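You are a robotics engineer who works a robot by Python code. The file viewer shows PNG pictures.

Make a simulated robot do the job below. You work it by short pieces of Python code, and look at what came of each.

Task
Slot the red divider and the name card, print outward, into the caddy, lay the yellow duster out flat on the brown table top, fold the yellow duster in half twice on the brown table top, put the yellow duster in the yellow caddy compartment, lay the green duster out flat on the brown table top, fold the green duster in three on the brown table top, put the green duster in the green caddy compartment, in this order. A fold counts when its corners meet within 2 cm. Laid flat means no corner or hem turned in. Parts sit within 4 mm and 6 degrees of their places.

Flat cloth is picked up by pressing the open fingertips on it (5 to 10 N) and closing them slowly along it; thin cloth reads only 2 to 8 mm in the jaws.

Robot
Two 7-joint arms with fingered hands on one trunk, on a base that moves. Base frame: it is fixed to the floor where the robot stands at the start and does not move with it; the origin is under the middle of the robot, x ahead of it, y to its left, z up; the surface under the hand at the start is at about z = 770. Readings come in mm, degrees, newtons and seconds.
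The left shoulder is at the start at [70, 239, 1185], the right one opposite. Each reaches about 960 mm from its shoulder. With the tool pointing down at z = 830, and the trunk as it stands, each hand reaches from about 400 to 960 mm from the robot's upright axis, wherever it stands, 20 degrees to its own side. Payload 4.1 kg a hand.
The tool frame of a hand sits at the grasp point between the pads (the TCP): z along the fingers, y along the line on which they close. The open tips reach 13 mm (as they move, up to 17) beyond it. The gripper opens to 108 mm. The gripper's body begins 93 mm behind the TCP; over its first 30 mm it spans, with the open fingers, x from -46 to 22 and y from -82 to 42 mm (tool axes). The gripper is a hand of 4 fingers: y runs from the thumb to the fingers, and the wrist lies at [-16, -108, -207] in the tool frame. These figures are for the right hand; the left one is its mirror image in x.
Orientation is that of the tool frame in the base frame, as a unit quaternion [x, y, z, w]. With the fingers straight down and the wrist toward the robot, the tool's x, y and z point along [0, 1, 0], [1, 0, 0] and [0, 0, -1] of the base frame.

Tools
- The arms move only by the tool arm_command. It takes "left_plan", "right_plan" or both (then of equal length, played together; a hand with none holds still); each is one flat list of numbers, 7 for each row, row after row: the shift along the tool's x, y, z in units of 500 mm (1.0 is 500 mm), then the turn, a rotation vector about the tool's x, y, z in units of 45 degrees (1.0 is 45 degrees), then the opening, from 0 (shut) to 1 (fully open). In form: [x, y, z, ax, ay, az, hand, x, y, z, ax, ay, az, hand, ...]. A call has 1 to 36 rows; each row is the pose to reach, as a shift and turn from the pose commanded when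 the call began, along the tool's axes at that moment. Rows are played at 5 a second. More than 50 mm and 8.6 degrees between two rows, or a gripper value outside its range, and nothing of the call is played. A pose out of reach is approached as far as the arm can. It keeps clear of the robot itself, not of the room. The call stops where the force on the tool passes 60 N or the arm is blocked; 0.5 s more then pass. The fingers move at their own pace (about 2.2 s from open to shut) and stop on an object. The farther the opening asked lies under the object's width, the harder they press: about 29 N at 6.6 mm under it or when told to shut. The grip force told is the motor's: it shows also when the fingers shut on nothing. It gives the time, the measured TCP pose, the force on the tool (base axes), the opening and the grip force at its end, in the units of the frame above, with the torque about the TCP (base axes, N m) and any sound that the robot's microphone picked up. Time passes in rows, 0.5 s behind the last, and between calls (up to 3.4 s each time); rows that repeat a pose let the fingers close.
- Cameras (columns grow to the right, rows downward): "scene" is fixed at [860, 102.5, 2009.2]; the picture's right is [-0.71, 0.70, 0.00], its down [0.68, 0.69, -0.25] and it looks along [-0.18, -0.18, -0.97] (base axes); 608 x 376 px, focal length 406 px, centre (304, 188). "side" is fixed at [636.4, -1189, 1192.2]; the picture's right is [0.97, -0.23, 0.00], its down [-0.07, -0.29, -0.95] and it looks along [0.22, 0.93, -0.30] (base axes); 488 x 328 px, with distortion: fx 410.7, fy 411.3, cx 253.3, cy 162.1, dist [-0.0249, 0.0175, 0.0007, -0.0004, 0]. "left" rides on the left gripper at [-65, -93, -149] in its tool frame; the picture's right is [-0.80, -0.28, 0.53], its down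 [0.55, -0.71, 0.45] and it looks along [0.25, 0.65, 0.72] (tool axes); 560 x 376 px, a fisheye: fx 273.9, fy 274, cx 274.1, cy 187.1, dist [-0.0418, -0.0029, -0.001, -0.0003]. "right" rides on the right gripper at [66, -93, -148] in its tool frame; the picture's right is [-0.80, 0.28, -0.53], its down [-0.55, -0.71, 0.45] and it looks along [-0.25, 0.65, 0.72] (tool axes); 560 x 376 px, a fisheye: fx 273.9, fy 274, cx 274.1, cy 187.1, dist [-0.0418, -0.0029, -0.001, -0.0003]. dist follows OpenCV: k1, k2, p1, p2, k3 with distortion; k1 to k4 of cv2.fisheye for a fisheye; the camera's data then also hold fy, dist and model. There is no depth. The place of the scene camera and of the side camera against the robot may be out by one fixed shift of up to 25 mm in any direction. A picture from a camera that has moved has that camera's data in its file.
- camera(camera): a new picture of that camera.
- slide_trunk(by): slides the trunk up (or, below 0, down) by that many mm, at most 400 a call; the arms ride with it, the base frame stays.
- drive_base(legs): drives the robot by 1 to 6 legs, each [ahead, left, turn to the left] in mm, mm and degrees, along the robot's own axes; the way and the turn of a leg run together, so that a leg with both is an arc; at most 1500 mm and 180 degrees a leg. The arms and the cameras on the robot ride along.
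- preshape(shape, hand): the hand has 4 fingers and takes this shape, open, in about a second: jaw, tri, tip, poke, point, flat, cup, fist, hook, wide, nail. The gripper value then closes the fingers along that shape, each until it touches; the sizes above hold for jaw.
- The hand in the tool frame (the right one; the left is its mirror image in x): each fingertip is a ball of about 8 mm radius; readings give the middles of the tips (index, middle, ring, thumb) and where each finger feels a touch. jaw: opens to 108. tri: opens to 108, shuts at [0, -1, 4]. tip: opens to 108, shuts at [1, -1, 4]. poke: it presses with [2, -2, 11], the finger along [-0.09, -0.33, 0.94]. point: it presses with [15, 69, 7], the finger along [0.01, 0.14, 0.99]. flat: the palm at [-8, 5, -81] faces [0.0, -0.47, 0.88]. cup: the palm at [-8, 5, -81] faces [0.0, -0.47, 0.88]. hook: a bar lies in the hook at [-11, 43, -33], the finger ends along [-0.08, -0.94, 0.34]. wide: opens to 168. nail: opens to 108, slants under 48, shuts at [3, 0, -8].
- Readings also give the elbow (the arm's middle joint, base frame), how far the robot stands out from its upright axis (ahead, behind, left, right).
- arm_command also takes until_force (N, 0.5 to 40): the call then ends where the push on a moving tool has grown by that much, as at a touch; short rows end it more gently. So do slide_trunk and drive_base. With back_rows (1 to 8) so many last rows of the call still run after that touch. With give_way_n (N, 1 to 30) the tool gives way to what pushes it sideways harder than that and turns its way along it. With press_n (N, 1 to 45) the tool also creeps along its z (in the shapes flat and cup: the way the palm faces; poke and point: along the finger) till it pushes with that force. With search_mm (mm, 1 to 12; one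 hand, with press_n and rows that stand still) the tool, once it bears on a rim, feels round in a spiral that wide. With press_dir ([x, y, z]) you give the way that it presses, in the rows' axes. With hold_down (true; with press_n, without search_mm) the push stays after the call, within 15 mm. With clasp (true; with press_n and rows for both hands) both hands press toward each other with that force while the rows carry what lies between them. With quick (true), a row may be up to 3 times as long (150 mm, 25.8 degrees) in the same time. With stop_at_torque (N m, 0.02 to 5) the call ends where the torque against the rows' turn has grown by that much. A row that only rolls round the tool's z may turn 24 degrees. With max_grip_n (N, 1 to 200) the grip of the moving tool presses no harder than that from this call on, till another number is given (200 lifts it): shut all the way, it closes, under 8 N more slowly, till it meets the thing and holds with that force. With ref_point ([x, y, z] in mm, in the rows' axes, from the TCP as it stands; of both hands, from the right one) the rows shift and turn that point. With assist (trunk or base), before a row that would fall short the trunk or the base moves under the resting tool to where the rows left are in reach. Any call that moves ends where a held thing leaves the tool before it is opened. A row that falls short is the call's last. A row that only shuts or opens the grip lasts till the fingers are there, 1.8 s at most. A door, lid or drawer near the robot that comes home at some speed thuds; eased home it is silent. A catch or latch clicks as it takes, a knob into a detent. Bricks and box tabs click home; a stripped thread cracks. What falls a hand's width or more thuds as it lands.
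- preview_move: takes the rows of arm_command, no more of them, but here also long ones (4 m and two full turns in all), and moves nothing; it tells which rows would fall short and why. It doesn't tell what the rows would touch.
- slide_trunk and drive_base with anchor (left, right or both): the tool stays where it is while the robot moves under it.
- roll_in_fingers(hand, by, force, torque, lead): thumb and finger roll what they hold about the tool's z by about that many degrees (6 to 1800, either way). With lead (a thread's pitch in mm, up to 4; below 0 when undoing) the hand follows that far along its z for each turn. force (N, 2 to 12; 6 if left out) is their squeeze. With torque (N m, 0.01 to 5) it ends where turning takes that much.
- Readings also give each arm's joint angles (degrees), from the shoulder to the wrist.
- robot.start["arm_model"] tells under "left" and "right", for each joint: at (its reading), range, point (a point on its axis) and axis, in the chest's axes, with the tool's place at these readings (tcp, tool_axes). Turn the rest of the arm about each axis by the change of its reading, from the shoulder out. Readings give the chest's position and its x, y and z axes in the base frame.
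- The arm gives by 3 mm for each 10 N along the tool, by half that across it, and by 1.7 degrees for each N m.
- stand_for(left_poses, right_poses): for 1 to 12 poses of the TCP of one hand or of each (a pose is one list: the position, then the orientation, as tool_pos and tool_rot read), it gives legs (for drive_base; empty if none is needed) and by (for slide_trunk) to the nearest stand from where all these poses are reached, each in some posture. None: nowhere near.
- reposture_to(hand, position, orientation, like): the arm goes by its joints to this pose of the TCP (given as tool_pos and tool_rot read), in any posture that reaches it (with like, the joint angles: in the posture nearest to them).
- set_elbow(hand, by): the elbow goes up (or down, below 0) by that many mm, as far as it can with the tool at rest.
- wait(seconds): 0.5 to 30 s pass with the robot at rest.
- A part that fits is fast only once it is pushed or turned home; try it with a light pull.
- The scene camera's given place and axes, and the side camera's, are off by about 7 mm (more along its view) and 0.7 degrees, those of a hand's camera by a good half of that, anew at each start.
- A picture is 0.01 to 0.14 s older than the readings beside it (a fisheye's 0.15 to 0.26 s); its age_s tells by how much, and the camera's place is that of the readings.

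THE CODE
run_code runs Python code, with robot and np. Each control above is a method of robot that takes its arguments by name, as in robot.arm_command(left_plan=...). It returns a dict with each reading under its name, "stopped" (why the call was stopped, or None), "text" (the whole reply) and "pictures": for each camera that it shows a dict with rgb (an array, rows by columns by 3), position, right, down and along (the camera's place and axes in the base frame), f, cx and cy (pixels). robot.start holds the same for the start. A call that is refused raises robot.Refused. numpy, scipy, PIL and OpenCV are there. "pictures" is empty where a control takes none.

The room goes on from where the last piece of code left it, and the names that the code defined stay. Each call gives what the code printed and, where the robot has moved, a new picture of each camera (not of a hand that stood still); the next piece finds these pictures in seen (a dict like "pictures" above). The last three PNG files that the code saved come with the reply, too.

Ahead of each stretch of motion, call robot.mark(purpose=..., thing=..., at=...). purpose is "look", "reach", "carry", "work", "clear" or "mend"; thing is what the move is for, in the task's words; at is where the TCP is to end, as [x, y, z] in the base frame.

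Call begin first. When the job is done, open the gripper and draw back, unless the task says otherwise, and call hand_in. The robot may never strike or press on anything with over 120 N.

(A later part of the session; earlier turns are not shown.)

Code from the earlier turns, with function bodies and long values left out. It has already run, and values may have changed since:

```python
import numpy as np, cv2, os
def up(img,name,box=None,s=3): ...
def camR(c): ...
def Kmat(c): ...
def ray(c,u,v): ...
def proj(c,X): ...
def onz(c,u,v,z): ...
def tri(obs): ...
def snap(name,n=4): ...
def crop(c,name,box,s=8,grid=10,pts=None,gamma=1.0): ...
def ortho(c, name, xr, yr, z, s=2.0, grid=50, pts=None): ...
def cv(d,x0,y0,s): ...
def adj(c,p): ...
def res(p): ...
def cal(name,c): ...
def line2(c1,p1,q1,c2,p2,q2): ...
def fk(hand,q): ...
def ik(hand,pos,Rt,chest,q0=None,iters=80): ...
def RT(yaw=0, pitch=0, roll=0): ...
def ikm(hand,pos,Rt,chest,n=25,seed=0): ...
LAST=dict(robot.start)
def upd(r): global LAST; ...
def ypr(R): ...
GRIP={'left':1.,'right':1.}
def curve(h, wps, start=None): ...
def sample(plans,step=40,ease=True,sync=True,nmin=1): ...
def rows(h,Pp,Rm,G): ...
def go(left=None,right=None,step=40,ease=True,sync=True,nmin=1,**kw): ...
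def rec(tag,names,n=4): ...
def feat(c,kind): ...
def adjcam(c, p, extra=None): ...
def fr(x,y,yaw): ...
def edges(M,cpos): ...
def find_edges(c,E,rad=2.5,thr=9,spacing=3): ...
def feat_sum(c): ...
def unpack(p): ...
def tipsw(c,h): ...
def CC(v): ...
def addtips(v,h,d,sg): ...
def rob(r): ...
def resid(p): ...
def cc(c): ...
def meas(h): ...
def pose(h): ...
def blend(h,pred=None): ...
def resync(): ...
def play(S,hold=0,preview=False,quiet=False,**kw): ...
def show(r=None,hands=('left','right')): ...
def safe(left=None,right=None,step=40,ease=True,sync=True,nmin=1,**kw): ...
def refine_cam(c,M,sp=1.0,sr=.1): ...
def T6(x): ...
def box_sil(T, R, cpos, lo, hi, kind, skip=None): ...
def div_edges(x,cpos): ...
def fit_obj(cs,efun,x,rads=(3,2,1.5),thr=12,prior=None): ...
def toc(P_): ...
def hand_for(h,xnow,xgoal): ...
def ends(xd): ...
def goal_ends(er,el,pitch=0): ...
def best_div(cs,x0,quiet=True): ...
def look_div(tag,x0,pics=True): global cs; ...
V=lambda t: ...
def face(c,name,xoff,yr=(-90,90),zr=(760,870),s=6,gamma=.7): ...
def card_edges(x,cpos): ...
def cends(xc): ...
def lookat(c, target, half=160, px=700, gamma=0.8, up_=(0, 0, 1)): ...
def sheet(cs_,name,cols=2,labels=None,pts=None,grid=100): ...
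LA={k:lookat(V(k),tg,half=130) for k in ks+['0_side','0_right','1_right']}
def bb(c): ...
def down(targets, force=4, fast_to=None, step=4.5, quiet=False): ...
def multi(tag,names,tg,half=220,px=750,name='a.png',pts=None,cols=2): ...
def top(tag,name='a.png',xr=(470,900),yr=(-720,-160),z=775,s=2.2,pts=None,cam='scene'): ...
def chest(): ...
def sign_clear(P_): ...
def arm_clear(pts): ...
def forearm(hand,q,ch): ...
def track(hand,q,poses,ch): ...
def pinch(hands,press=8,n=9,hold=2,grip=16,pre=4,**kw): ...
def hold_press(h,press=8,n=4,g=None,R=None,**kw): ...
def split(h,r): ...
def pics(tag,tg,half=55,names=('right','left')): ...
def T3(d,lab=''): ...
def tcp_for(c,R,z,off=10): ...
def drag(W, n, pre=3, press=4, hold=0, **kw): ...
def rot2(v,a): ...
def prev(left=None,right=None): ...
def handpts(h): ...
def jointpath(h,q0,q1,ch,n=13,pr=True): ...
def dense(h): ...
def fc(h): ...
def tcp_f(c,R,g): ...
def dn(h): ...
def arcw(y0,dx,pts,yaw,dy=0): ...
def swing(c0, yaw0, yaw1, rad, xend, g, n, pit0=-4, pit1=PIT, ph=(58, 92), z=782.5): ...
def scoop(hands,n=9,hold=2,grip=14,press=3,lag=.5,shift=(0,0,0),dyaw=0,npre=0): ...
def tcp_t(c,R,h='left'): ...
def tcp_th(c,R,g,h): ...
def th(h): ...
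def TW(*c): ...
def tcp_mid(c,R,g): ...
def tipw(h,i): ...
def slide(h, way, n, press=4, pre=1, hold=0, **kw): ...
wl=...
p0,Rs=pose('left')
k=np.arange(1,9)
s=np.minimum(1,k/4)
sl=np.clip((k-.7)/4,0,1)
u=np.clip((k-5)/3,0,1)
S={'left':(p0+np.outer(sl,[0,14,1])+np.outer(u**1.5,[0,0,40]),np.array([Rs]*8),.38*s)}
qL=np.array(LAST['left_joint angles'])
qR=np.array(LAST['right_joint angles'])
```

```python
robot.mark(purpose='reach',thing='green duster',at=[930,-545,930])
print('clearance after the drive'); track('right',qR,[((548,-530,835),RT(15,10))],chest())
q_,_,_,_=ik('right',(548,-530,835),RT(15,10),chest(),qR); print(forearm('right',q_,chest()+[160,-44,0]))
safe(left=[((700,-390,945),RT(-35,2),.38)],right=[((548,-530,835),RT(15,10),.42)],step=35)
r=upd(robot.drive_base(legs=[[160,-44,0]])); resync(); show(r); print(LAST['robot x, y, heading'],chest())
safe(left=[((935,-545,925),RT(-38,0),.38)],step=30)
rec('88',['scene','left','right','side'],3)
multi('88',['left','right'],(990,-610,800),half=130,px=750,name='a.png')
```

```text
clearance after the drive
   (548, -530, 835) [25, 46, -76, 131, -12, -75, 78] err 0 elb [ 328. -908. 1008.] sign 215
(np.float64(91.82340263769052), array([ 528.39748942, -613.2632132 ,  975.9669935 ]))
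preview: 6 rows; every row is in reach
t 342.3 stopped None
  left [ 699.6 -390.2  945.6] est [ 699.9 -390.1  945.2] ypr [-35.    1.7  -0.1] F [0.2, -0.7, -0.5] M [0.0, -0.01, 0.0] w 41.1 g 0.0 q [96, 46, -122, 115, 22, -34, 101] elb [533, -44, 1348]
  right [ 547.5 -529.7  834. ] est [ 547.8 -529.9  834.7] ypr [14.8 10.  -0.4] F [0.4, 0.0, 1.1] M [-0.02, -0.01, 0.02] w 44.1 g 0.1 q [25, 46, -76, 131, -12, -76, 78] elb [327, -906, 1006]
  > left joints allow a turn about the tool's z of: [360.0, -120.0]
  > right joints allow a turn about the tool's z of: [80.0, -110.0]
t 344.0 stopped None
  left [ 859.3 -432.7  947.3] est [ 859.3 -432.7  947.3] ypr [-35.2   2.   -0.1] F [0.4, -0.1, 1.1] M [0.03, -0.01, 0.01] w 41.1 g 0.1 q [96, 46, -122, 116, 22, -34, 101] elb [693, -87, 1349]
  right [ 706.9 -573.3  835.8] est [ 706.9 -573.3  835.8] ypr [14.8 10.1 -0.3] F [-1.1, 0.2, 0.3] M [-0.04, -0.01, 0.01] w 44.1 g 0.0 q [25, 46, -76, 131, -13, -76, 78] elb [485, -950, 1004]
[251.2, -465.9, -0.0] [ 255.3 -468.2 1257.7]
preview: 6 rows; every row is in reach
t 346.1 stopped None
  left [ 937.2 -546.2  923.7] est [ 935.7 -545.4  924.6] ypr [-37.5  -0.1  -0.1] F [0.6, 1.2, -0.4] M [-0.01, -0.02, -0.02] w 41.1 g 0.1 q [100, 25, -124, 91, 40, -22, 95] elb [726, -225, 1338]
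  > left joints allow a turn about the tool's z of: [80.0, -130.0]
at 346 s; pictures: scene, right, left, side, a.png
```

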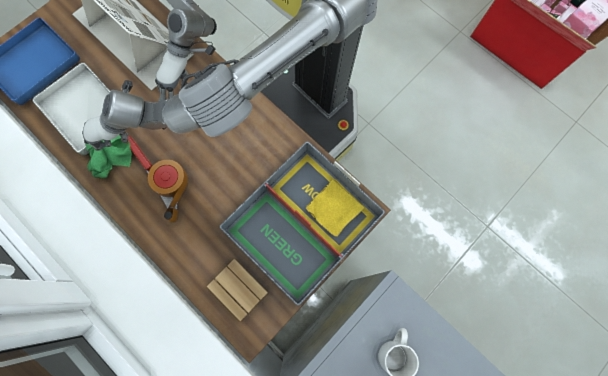

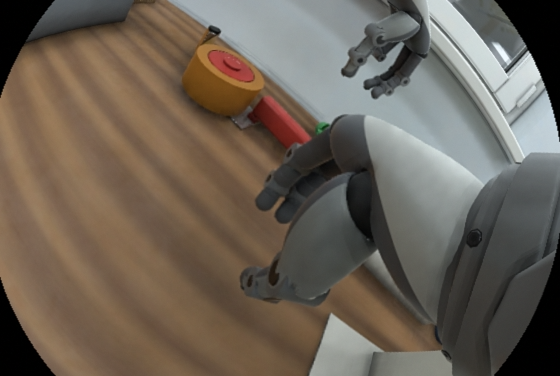

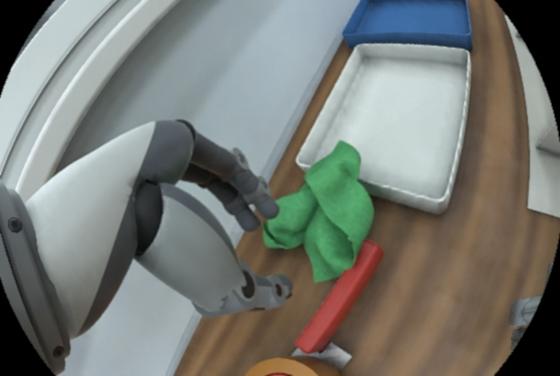

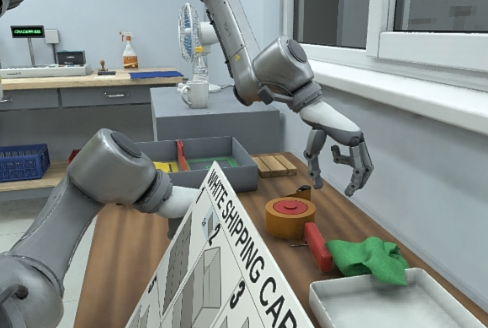

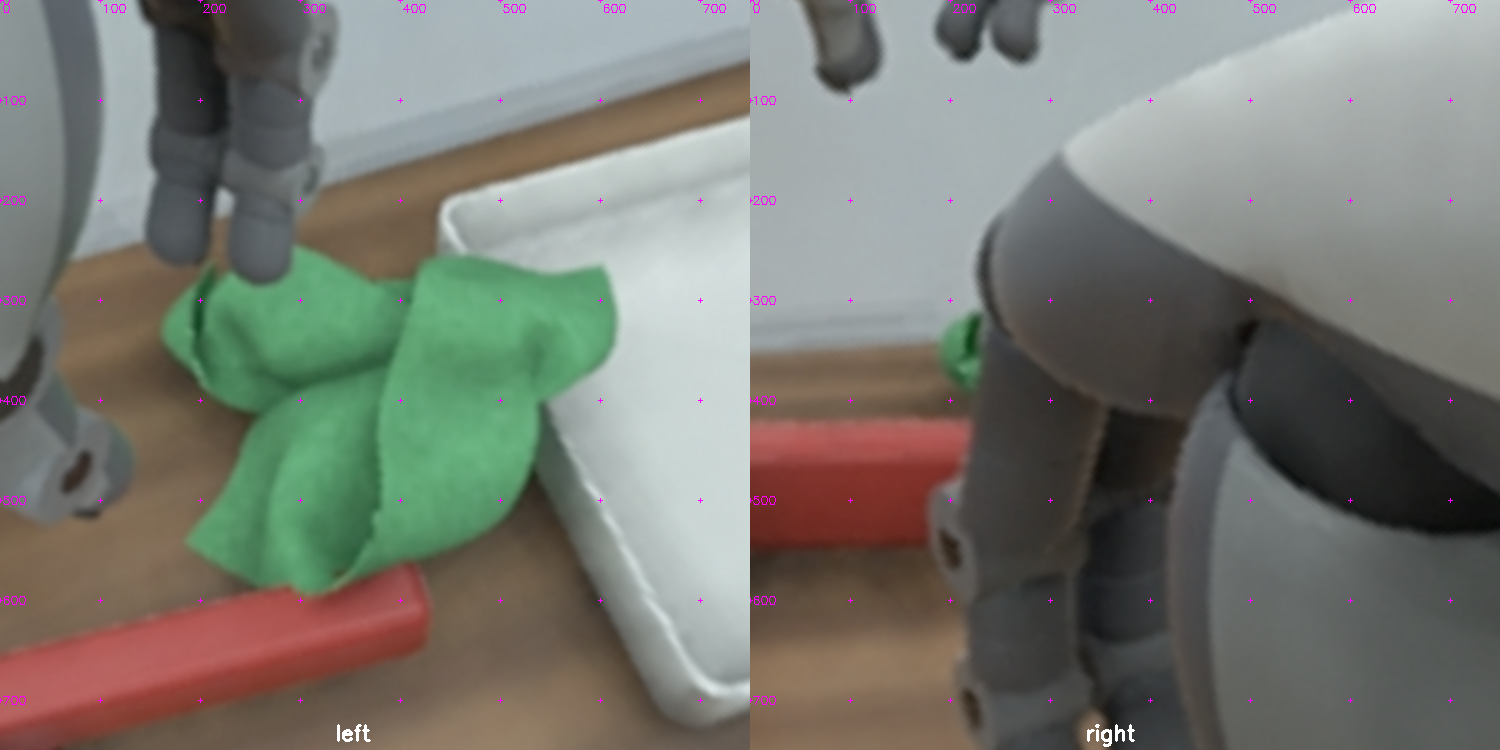

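```python
LA['gs']=lookat(V('87_scene'),(990,-620,800),half=130,px=750,up_=(1,0,1)); LA['gd']=lookat(V('87_side'),(990,-620,800),half=130,px=750); LA['gl']=lookat(V('87_left'),(990,-620,800),half=130,px=750)
sheet([LA['gs'],LA['gd'],LA['gl'],LA['88_left']],'a.png',cols=2)
```

```text
at 346 s; pictures: a.png
```

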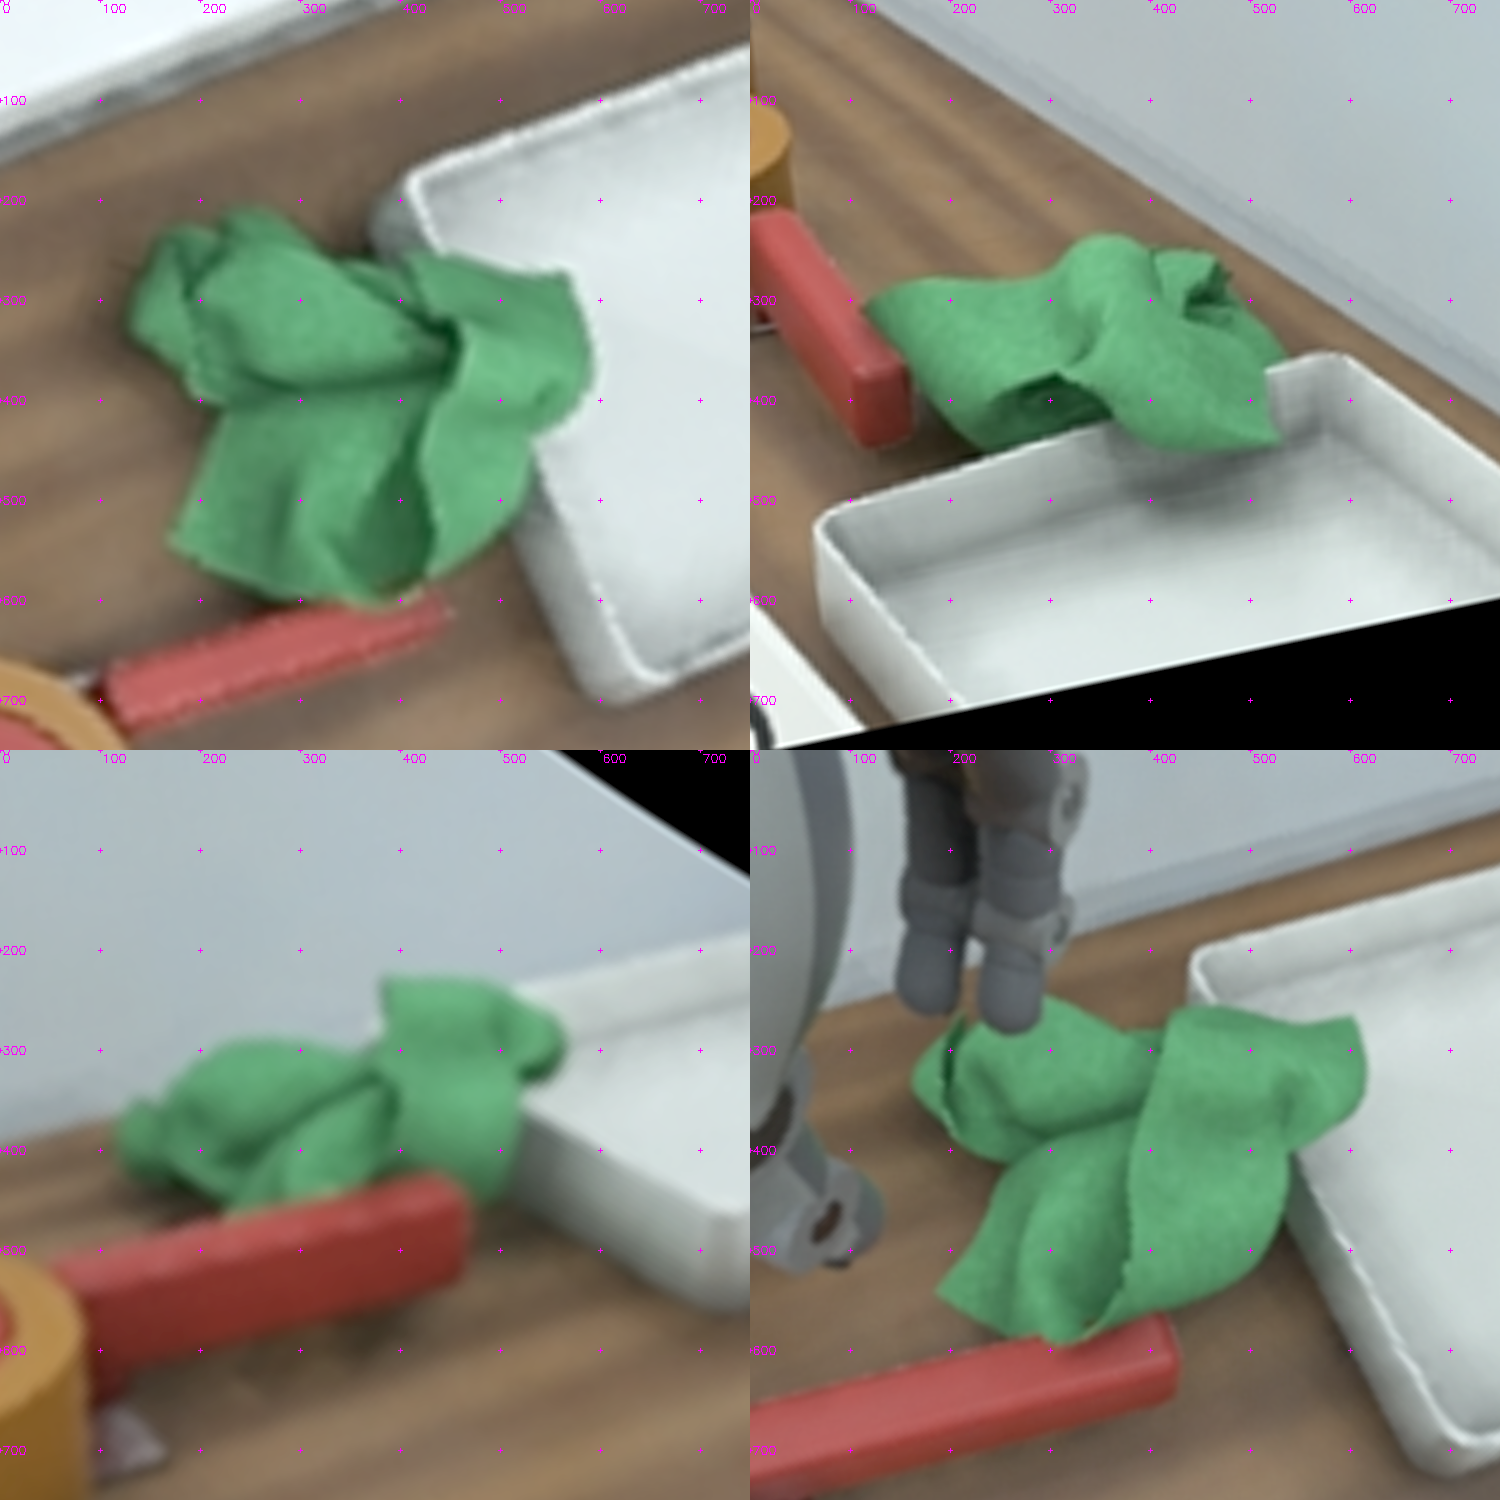

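```python
A=T3({'gs':(166,545),'88_left':(186,542)},'A')
B=T3({'gs':(568,272),'gd':(532,440),'88_left':(603,267)},'B')
H1=T3({'gs':(370,603),'gd':(112,308),'88_left':(325,594)},'hem loop at handle')
H2=T3({'gs':(462,330),'gd':(350,237),'gl':(383,228),'88_left':(422,262)},'hem top')
H3=T3({'gs':(430,560),'gd':(160,282),'88_left':(376,530)},'hem mid')
H4=T3({'gs':(592,375),'gd':(400,446),'88_left':(616,320)},'other hem lobe')
H5=T3({'gs':(530,437),'gd':(310,373),'88_left':(541,402)},'other hem at rim')
print('tray corner',T3({'gs':(412,178),'gd':(585,356),'88_left':(445,205)}))
```

```text
A [ 966.6 -532.1  772. ] [[0, 1], [0, -1]]
B [ 996.6 -700.9  814.3] [[-4, -1], [-4, 2], [3, -4]]
hem loop at handle [ 916.2 -566.1  821.8] [[2, 4], [-2, 3], [-4, -8]]
hem top [ 984.3 -621.2  857.2] [[-2, 8], [12, -3], [5, -6], [-4, 9]]
hem mid [ 922.7 -584.6  838. ] [[-1, -3], [-11, 5], [0, -12]]
other hem lobe [ 960.8 -686.3  821.7] [[-4, -6], [9, -12], [9, 19]]
other hem at rim [ 946.6 -647.8  828.1] [[-1, 0], [-3, 2], [0, -4]]
 [1048.2 -661.7  810. ] [[-3, 1], [-2, 1], [3, -3]]
tray corner [1048.15753272 -661.70770572  809.97659566]
at 346 s; pictures: none, as the robot has not moved
```

```python
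hd=-78; u=np.array([np.cos(np.radians(hd)),np.sin(np.radians(hd)),0]); Ra=RT(hd,2); ga=.34
Ta=np.array([966.6,-532,784.])+15*u
robot.mark(purpose='reach',thing='green duster',at=Ta.tolist())
prev([(Ta+[0,0,45],Ra,ga),(Ta,Ra,ga)])
q_=track('left',np.array(LAST['left_joint angles']),[(Ta+[0,0,45],Ra),(Ta,Ra)],chest()); print(fk('left',q_)[2][4:]+chest())
safe(left=[(Ta+[-8,6,85],RT(-65,1),ga),(Ta+[0,0,42],Ra,ga)],step=25)
rec('89',['scene','left','right','side'],3)
multi('89',['left','side'],(965,-555,790),half=70,px=750,name='a.png')
```

```text
every row is in reach
left fingertips at the last pose, as now bent (base frame): [[967.0, -576.0, 780.0], [985.0, -573.0, 780.0], [995.0, -532.0, 843.0], [966.0, -518.0, 779.0]]
   [ 969.71867536 -546.67221401  829.        ] [88, 11, -142, 52, 35, 29, 74] err 0 elb [ 725. -281. 1229.] sign 285
   [ 969.71867536 -546.67221401  784.        ] [82, 7, -145, 41, 37, 32, 73] err 0 elb [ 713. -294. 1178.] sign 333
[[ 801.11313675 -320.29365631 1116.53040727]
 [ 961.53423313 -430.51215526  987.0883572 ]
 [ 968.7793175  -464.35816281  944.31819791]]
preview: 10 rows; every row is in reach
t 348.7 stopped None
  left [ 970.7 -549.4  824. ] est [ 970.  -547.5  825.4] ypr [-77.9   1.8  -0.1] F [-0.3, -0.1, 0.0] M [0.01, 0.01, -0.01] w 38.1 g 0.1 q [88, 12, -140, 51, 33, 29, 75] elb [722, -278, 1224]
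  > left joints allow a turn about the tool's z of: [10.0, -140.0]
at 349 s; pictures: scene, left, side, a.png
```

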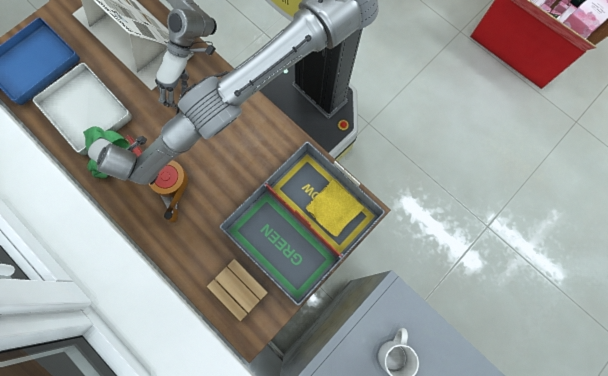

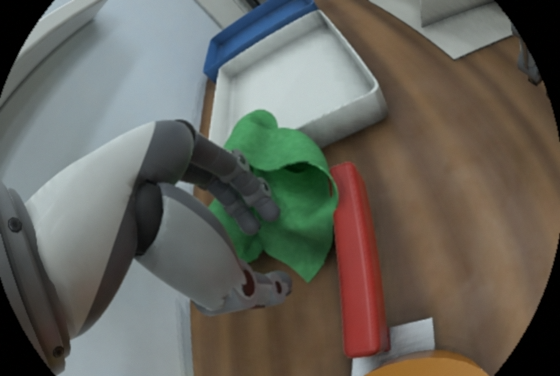

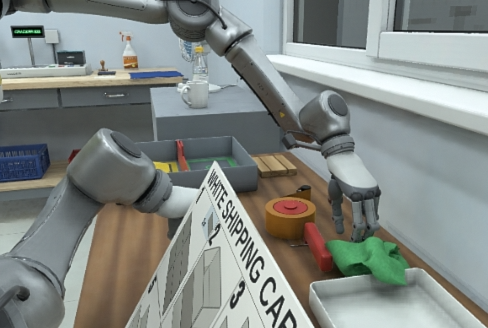

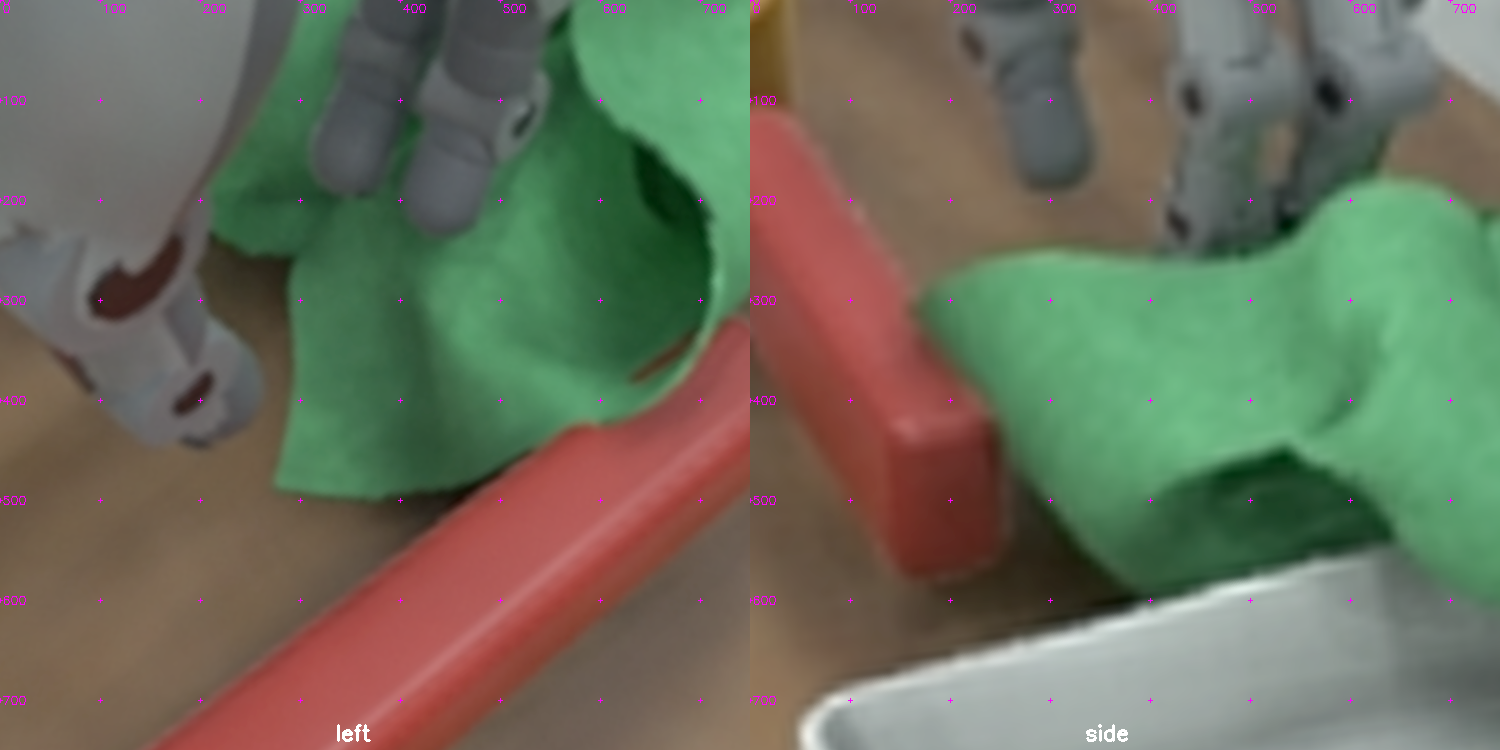

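```python
print(onz(LA['89_left'],275,487,773).round(1), th('left'))
r=down({'left':(Ta-[0,0,5],Ra,ga)},force=3,step=5)
print(th('left'),fc('left'))
rec('90',['left'],2)
def gather(h,n=8,hold=3,grip=14,press=5,lag=.6,keep=1.):
    p0,Rs=pose(h); g0=GRIP[h]; k=np.arange(1,n+hold+2)
    G=np.clip(g0*(1-(k-1)/n),0,g0); Gl=np.clip(g0*(1-(k-1-lag)/n),0,g0); y=Rs[:,1]*[1,1,0]
    r=play({h:(p0-keep*np.outer((g0-Gl)*54,y),np.array([Rs]*len(k)),G)},press_n=press,max_grip_n=grip); print(LAST[h+'_fingertips']); return r
if r['stopped']: r=gather('left',keep=.7)
rec('91',['left','scene'],2)
LA['a']=lookat(V('90_left'),(968,-545,783),half=55,px=700);LA['b']=lookat(V('91_left'),(968,-535,783),half=55,px=700); sheet([LA['a'],LA['b']],'a.png',cols=2)
```

```text
[ 968.7 -531.2  773. ] [ 966.89911045 -520.86277772  821.78821478]
t 351.3 stopped stopped in row 10 (left hand): the force on the tool changed by as much as was asked; the commanded pose now lies on the row's line, as far along as the tool got
  left [ 970.7 -546.4  783.1] est [ 970.7 -546.4  783.1] ypr [-77.8   1.7  -0.1] F [1.0, 0.2, 0.8] M [0.0, 0.01, -0.02] w 38.1 g 0.0 q [78, 10, -131, 36, 13, 34, 85] elb [706, -275, 1158]
    touch [None, None, None, [-2.1, -29.8, 13.0]]
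  > left joints allow a turn about the tool's z of: [0.0, -130.0]
  > stopped in row 10 (left hand): the force on the tool changed by as much as was asked; the commanded pose now lies on the row's line, as far along as the tool got
[ 967.374909   -520.0968084   779.80213987] [ 976.34996598 -572.13355124  780.2902447 ]
t 354.4 stopped None
  left [ 968.6 -535.6  782.4] est [ 968.6 -535.6  782.4] ypr [-77.7   2.1  -0.1] F [0.71, -1.38, 5.32] M [-0.12, 0.01, 0.02] w 11.8 g 14.0 q [77, 12, -130, 39, 12, 32, 84] elb [707, -263, 1161]
  > left joints allow a turn about the tool's z of: [10.0, -130.0]
[[-9.5, 11.1, 2.5], [9.9, 9.1, 2.2], [26.4, -4.1, -71.0], [-1.0, -3.6, 0.1]]
at 355 s; pictures: scene, left, side, a.png
```

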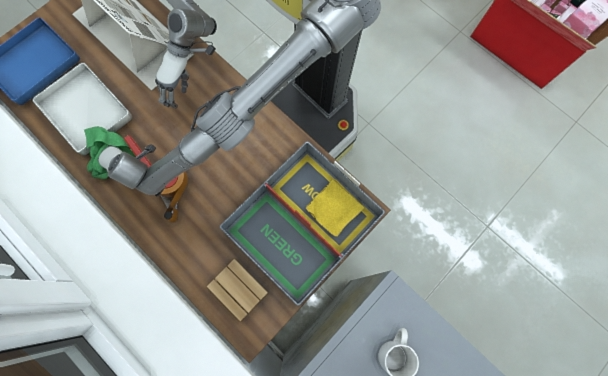

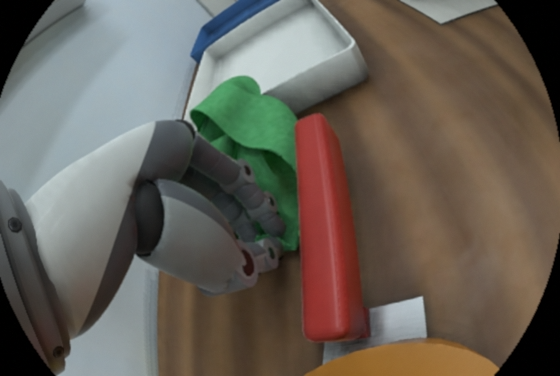

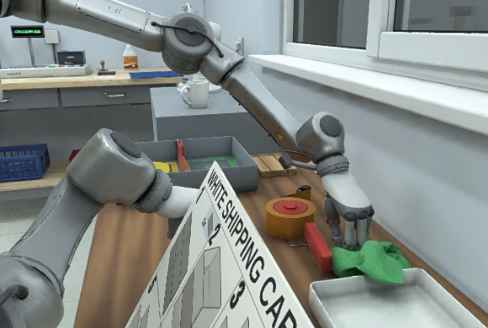

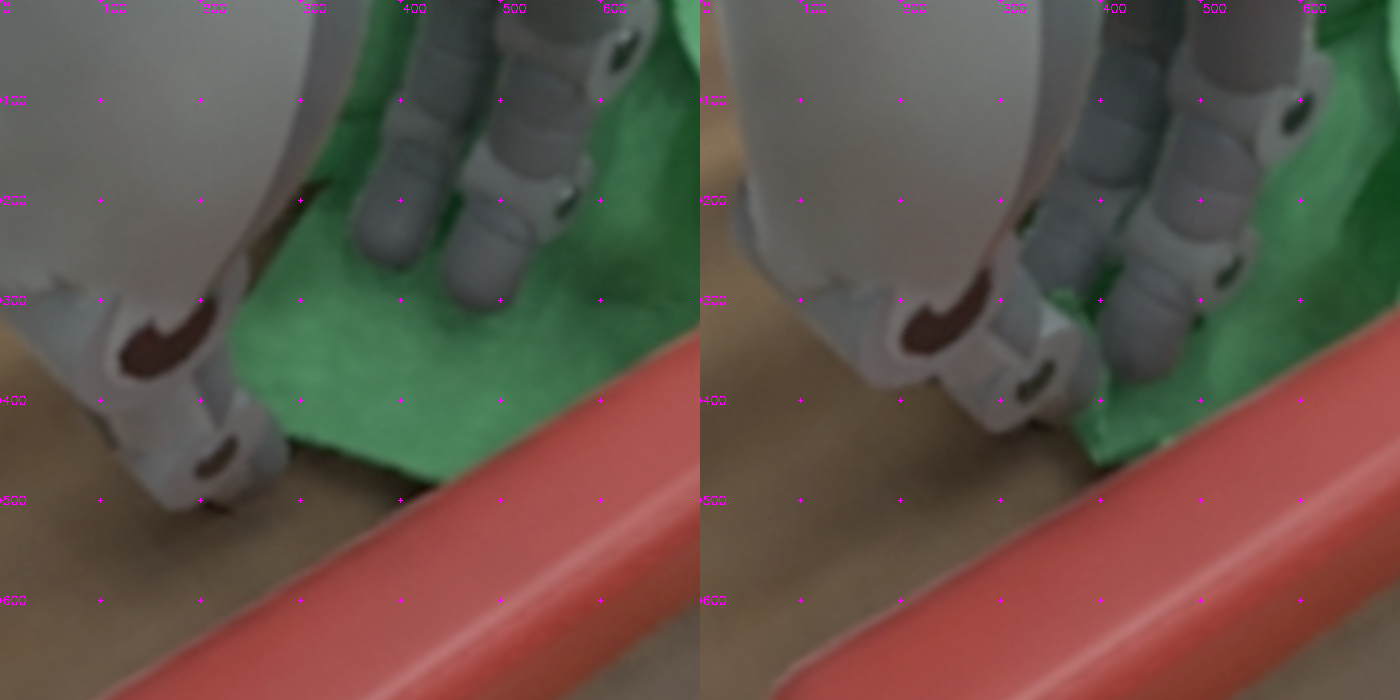

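```python
p0,Rs=pose('left')
robot.mark(purpose='carry',thing='green duster',at=(p0+[0,0,55]).tolist())
r=go(left=[(p0+[0,0,12],Rs,0),(p0+[0,-5,55],Rs,0)],step=10)
print(LAST['left_fingertips'])
rec('92',['left','scene','side'],2)
LA['a']=lookat(V('92_left'),(968,-545,825),half=65,px=700);LA['b']=lookat(V('92_side'),(968,-555,820),half=100,px=700); sheet([LA['a'],LA['b']],'a.png',cols=2)
```

```text
t 356.6 stopped None
  left [ 966.8 -539.8  834.9] est [ 968.1 -540.4  836.6] ypr [-77.8   1.7  -0.1] F [-0.3, 0.4, 1.0] M [-0.01, 0.01, 0.02] w 3.9 g 14.0 q [83, 17, -126, 49, 4, 30, 90] elb [719, -245, 1208]
  > left joints allow a turn about the tool's z of: [20.0, -140.0]
[[-8.7, 8.0, 4.1], [9.9, 7.0, 1.7], [26.4, -4.1, -71.0], [-1.7, -1.7, 1.3]]
at 357 s; pictures: scene, left, side, a.png
```

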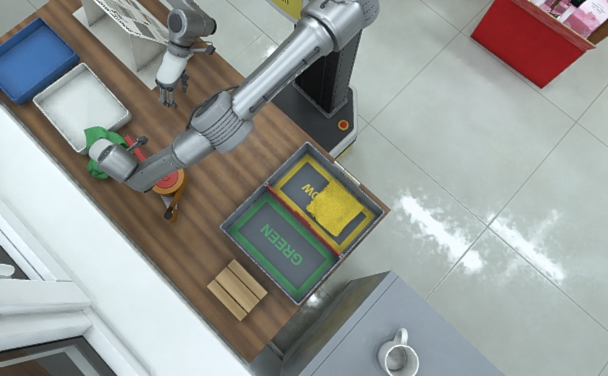

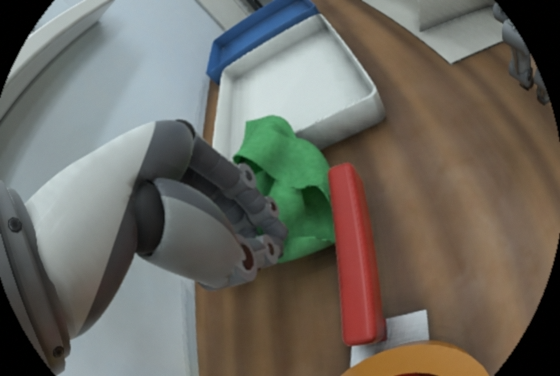

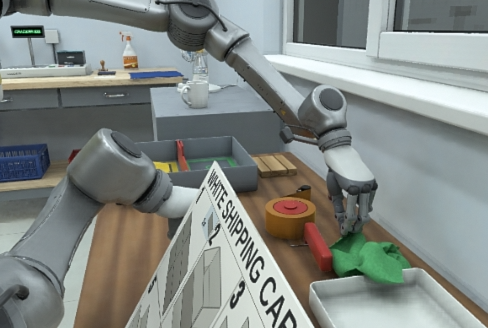

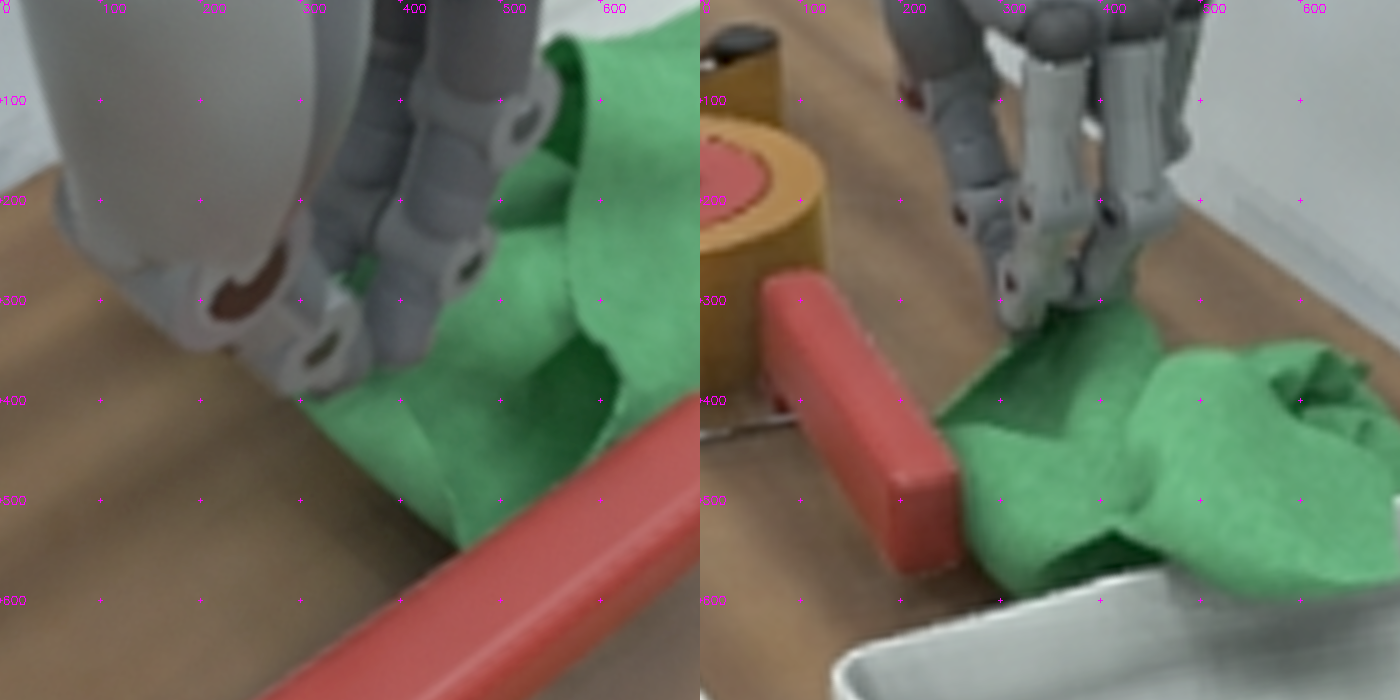

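```python
robot.mark(purpose='carry',thing='green duster',at=[905,-520,1225])
safe(left=[((962,-562,930),RT(-72,2),0),((950,-570,1050),RT(-62,4),0),((935,-555,1160),RT(-50,8),0),((905,-520,1225),RT(-40,12),0)],step=35)
rec('93',['left','right','scene','side'],2)
multi('93',['side','right'],(905,-520,1030),half=250,px=750,name='a.png')
```

```text
preview: 13 rows; every row is in reach
t 360.4 stopped None
  left [ 903.  -519.6 1223.1] est [ 904.4 -519.9 1224.4] ypr [-40.3  12.   -0. ] F [-0.4, -0.3, 0.0] M [0.01, 0.02, -0.02] w 2.3 g 14.0 q [138, 40, -140, 106, 15, -3, 133] elb [600, -194, 1575]
  > left joints allow a turn about the tool's z of: [360.0, -90.0]
at 361 s; pictures: scene, left, side, a.png
```

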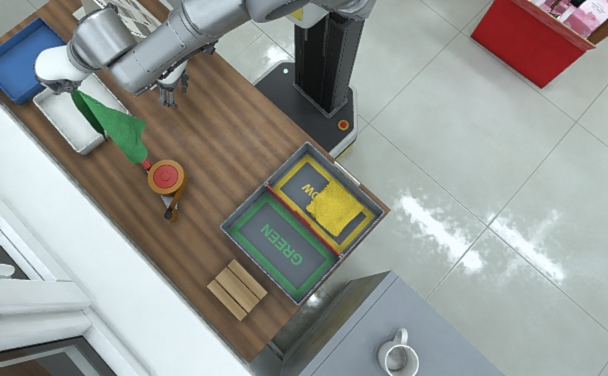

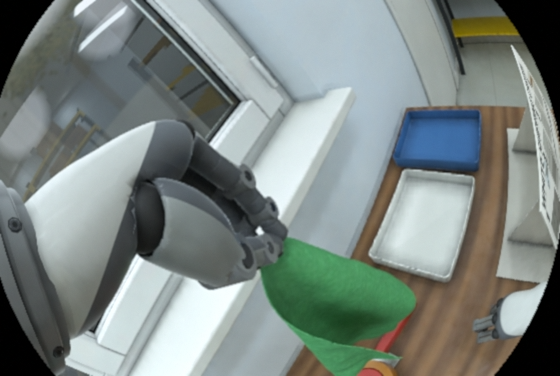

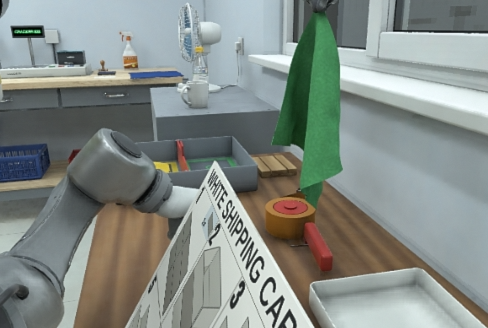

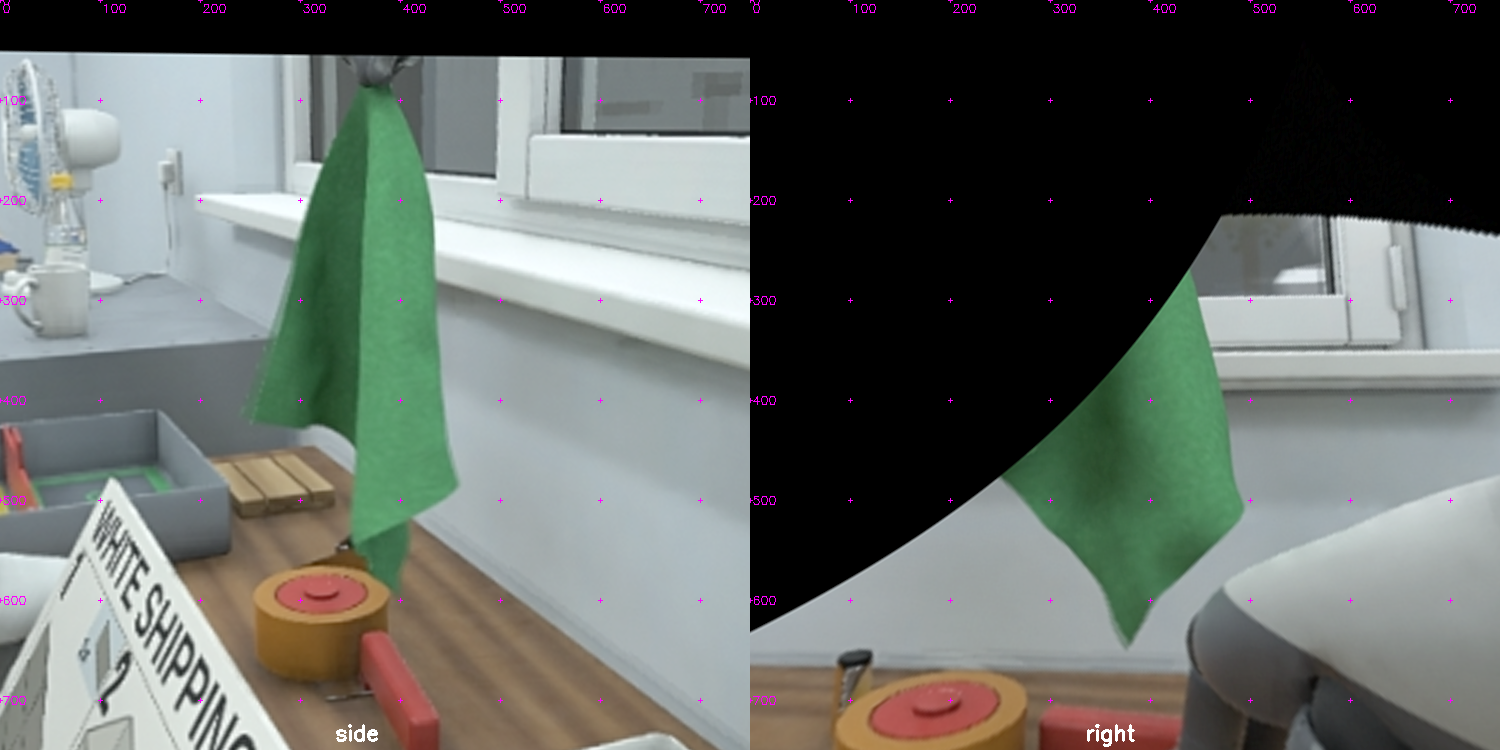

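```python
robot.mark(purpose='carry',thing='green duster',at=[745,-480,1225])
r=upd(robot.drive_base(legs=[[-160,40,0]])); resync(); show(r); print(LAST['robot x, y, heading'],chest())
rec('94',['left','right','scene','side'],1)
pl=pose('left')[0]
multi('94',['side','right','scene','left'],pl-[0,0,240],half=190,px=700,name='a.png')
```

```text
t 363.4 stopped None
  left [ 744.1 -480.5 1223.2] est [ 744.1 -480.5 1223.2] ypr [-40.4  11.9  -0. ] F [0.6, -0.5, -0.6] M [-0.01, 0.01, 0.02] w 2.3 g 13.7 q [138, 40, -140, 106, 15, -3, 133] elb [438, -153, 1575]
  right [ 549.4 -534.3  833.7] est [ 549.4 -534.3  833.7] ypr [14.6 10.  -0.1] F [-0.7, -0.5, -0.6] M [0.04, 0.04, 0.03] w 44.1 g 0.1 q [25, 46, -76, 131, -12, -76, 78] elb [327, -910, 1006]
[93.6, -426.3, 0.0] [  98.6 -429.3 1259. ]
at 364 s; pictures: scene, right, left, side, a.png
```

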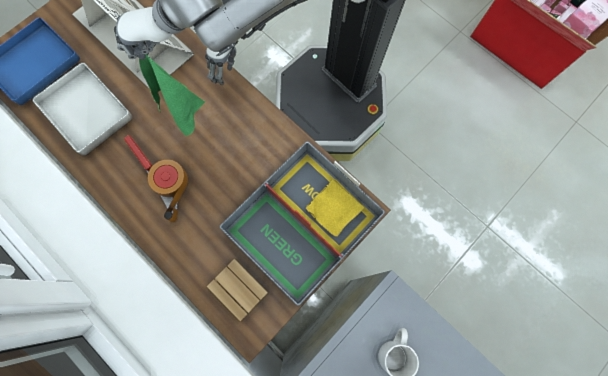

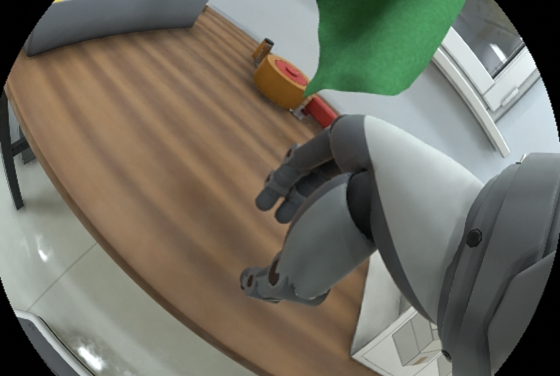

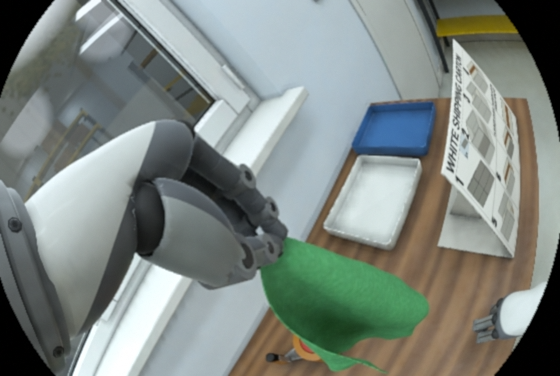

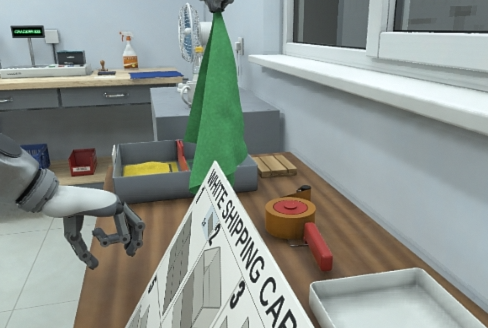

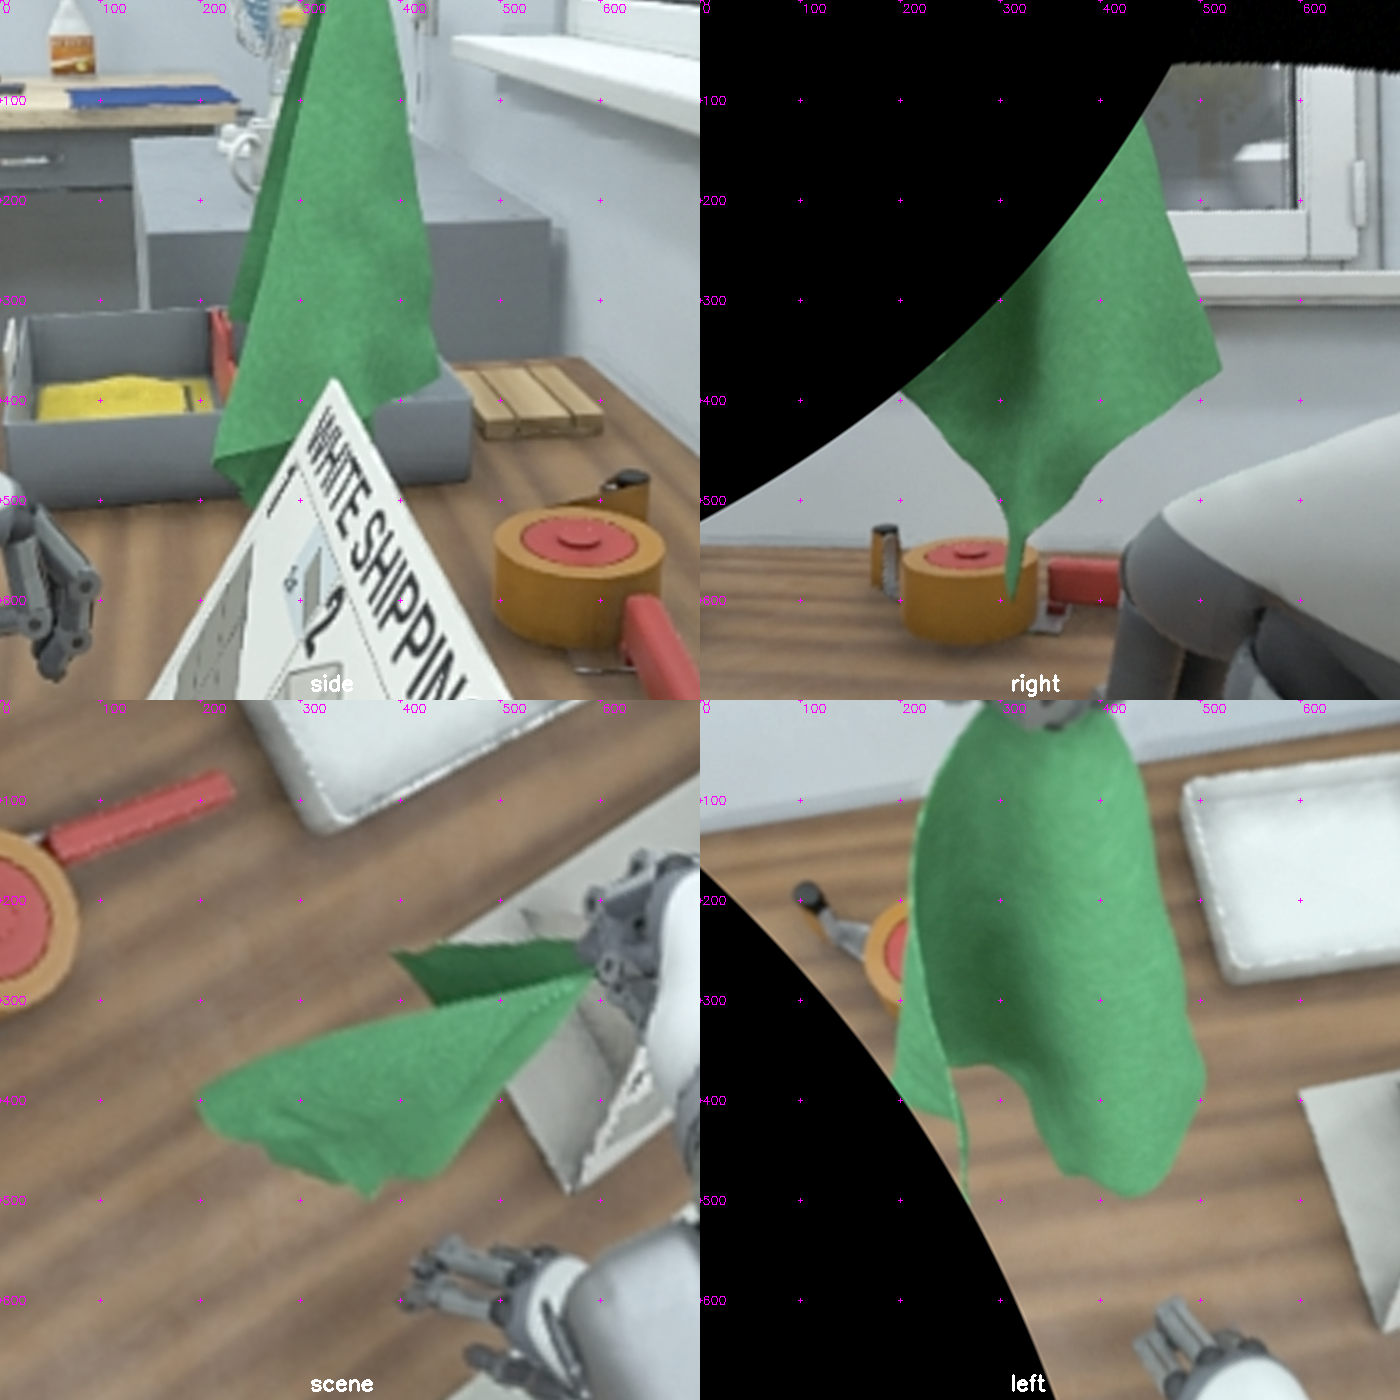

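```python
rec('95',['left','right','scene','side'],2)
multi('95',['side','right','scene','left'],pl-[0,0,240],half=190,px=700,name='a.png')
```

```text
at 368 s; pictures: a.png
```

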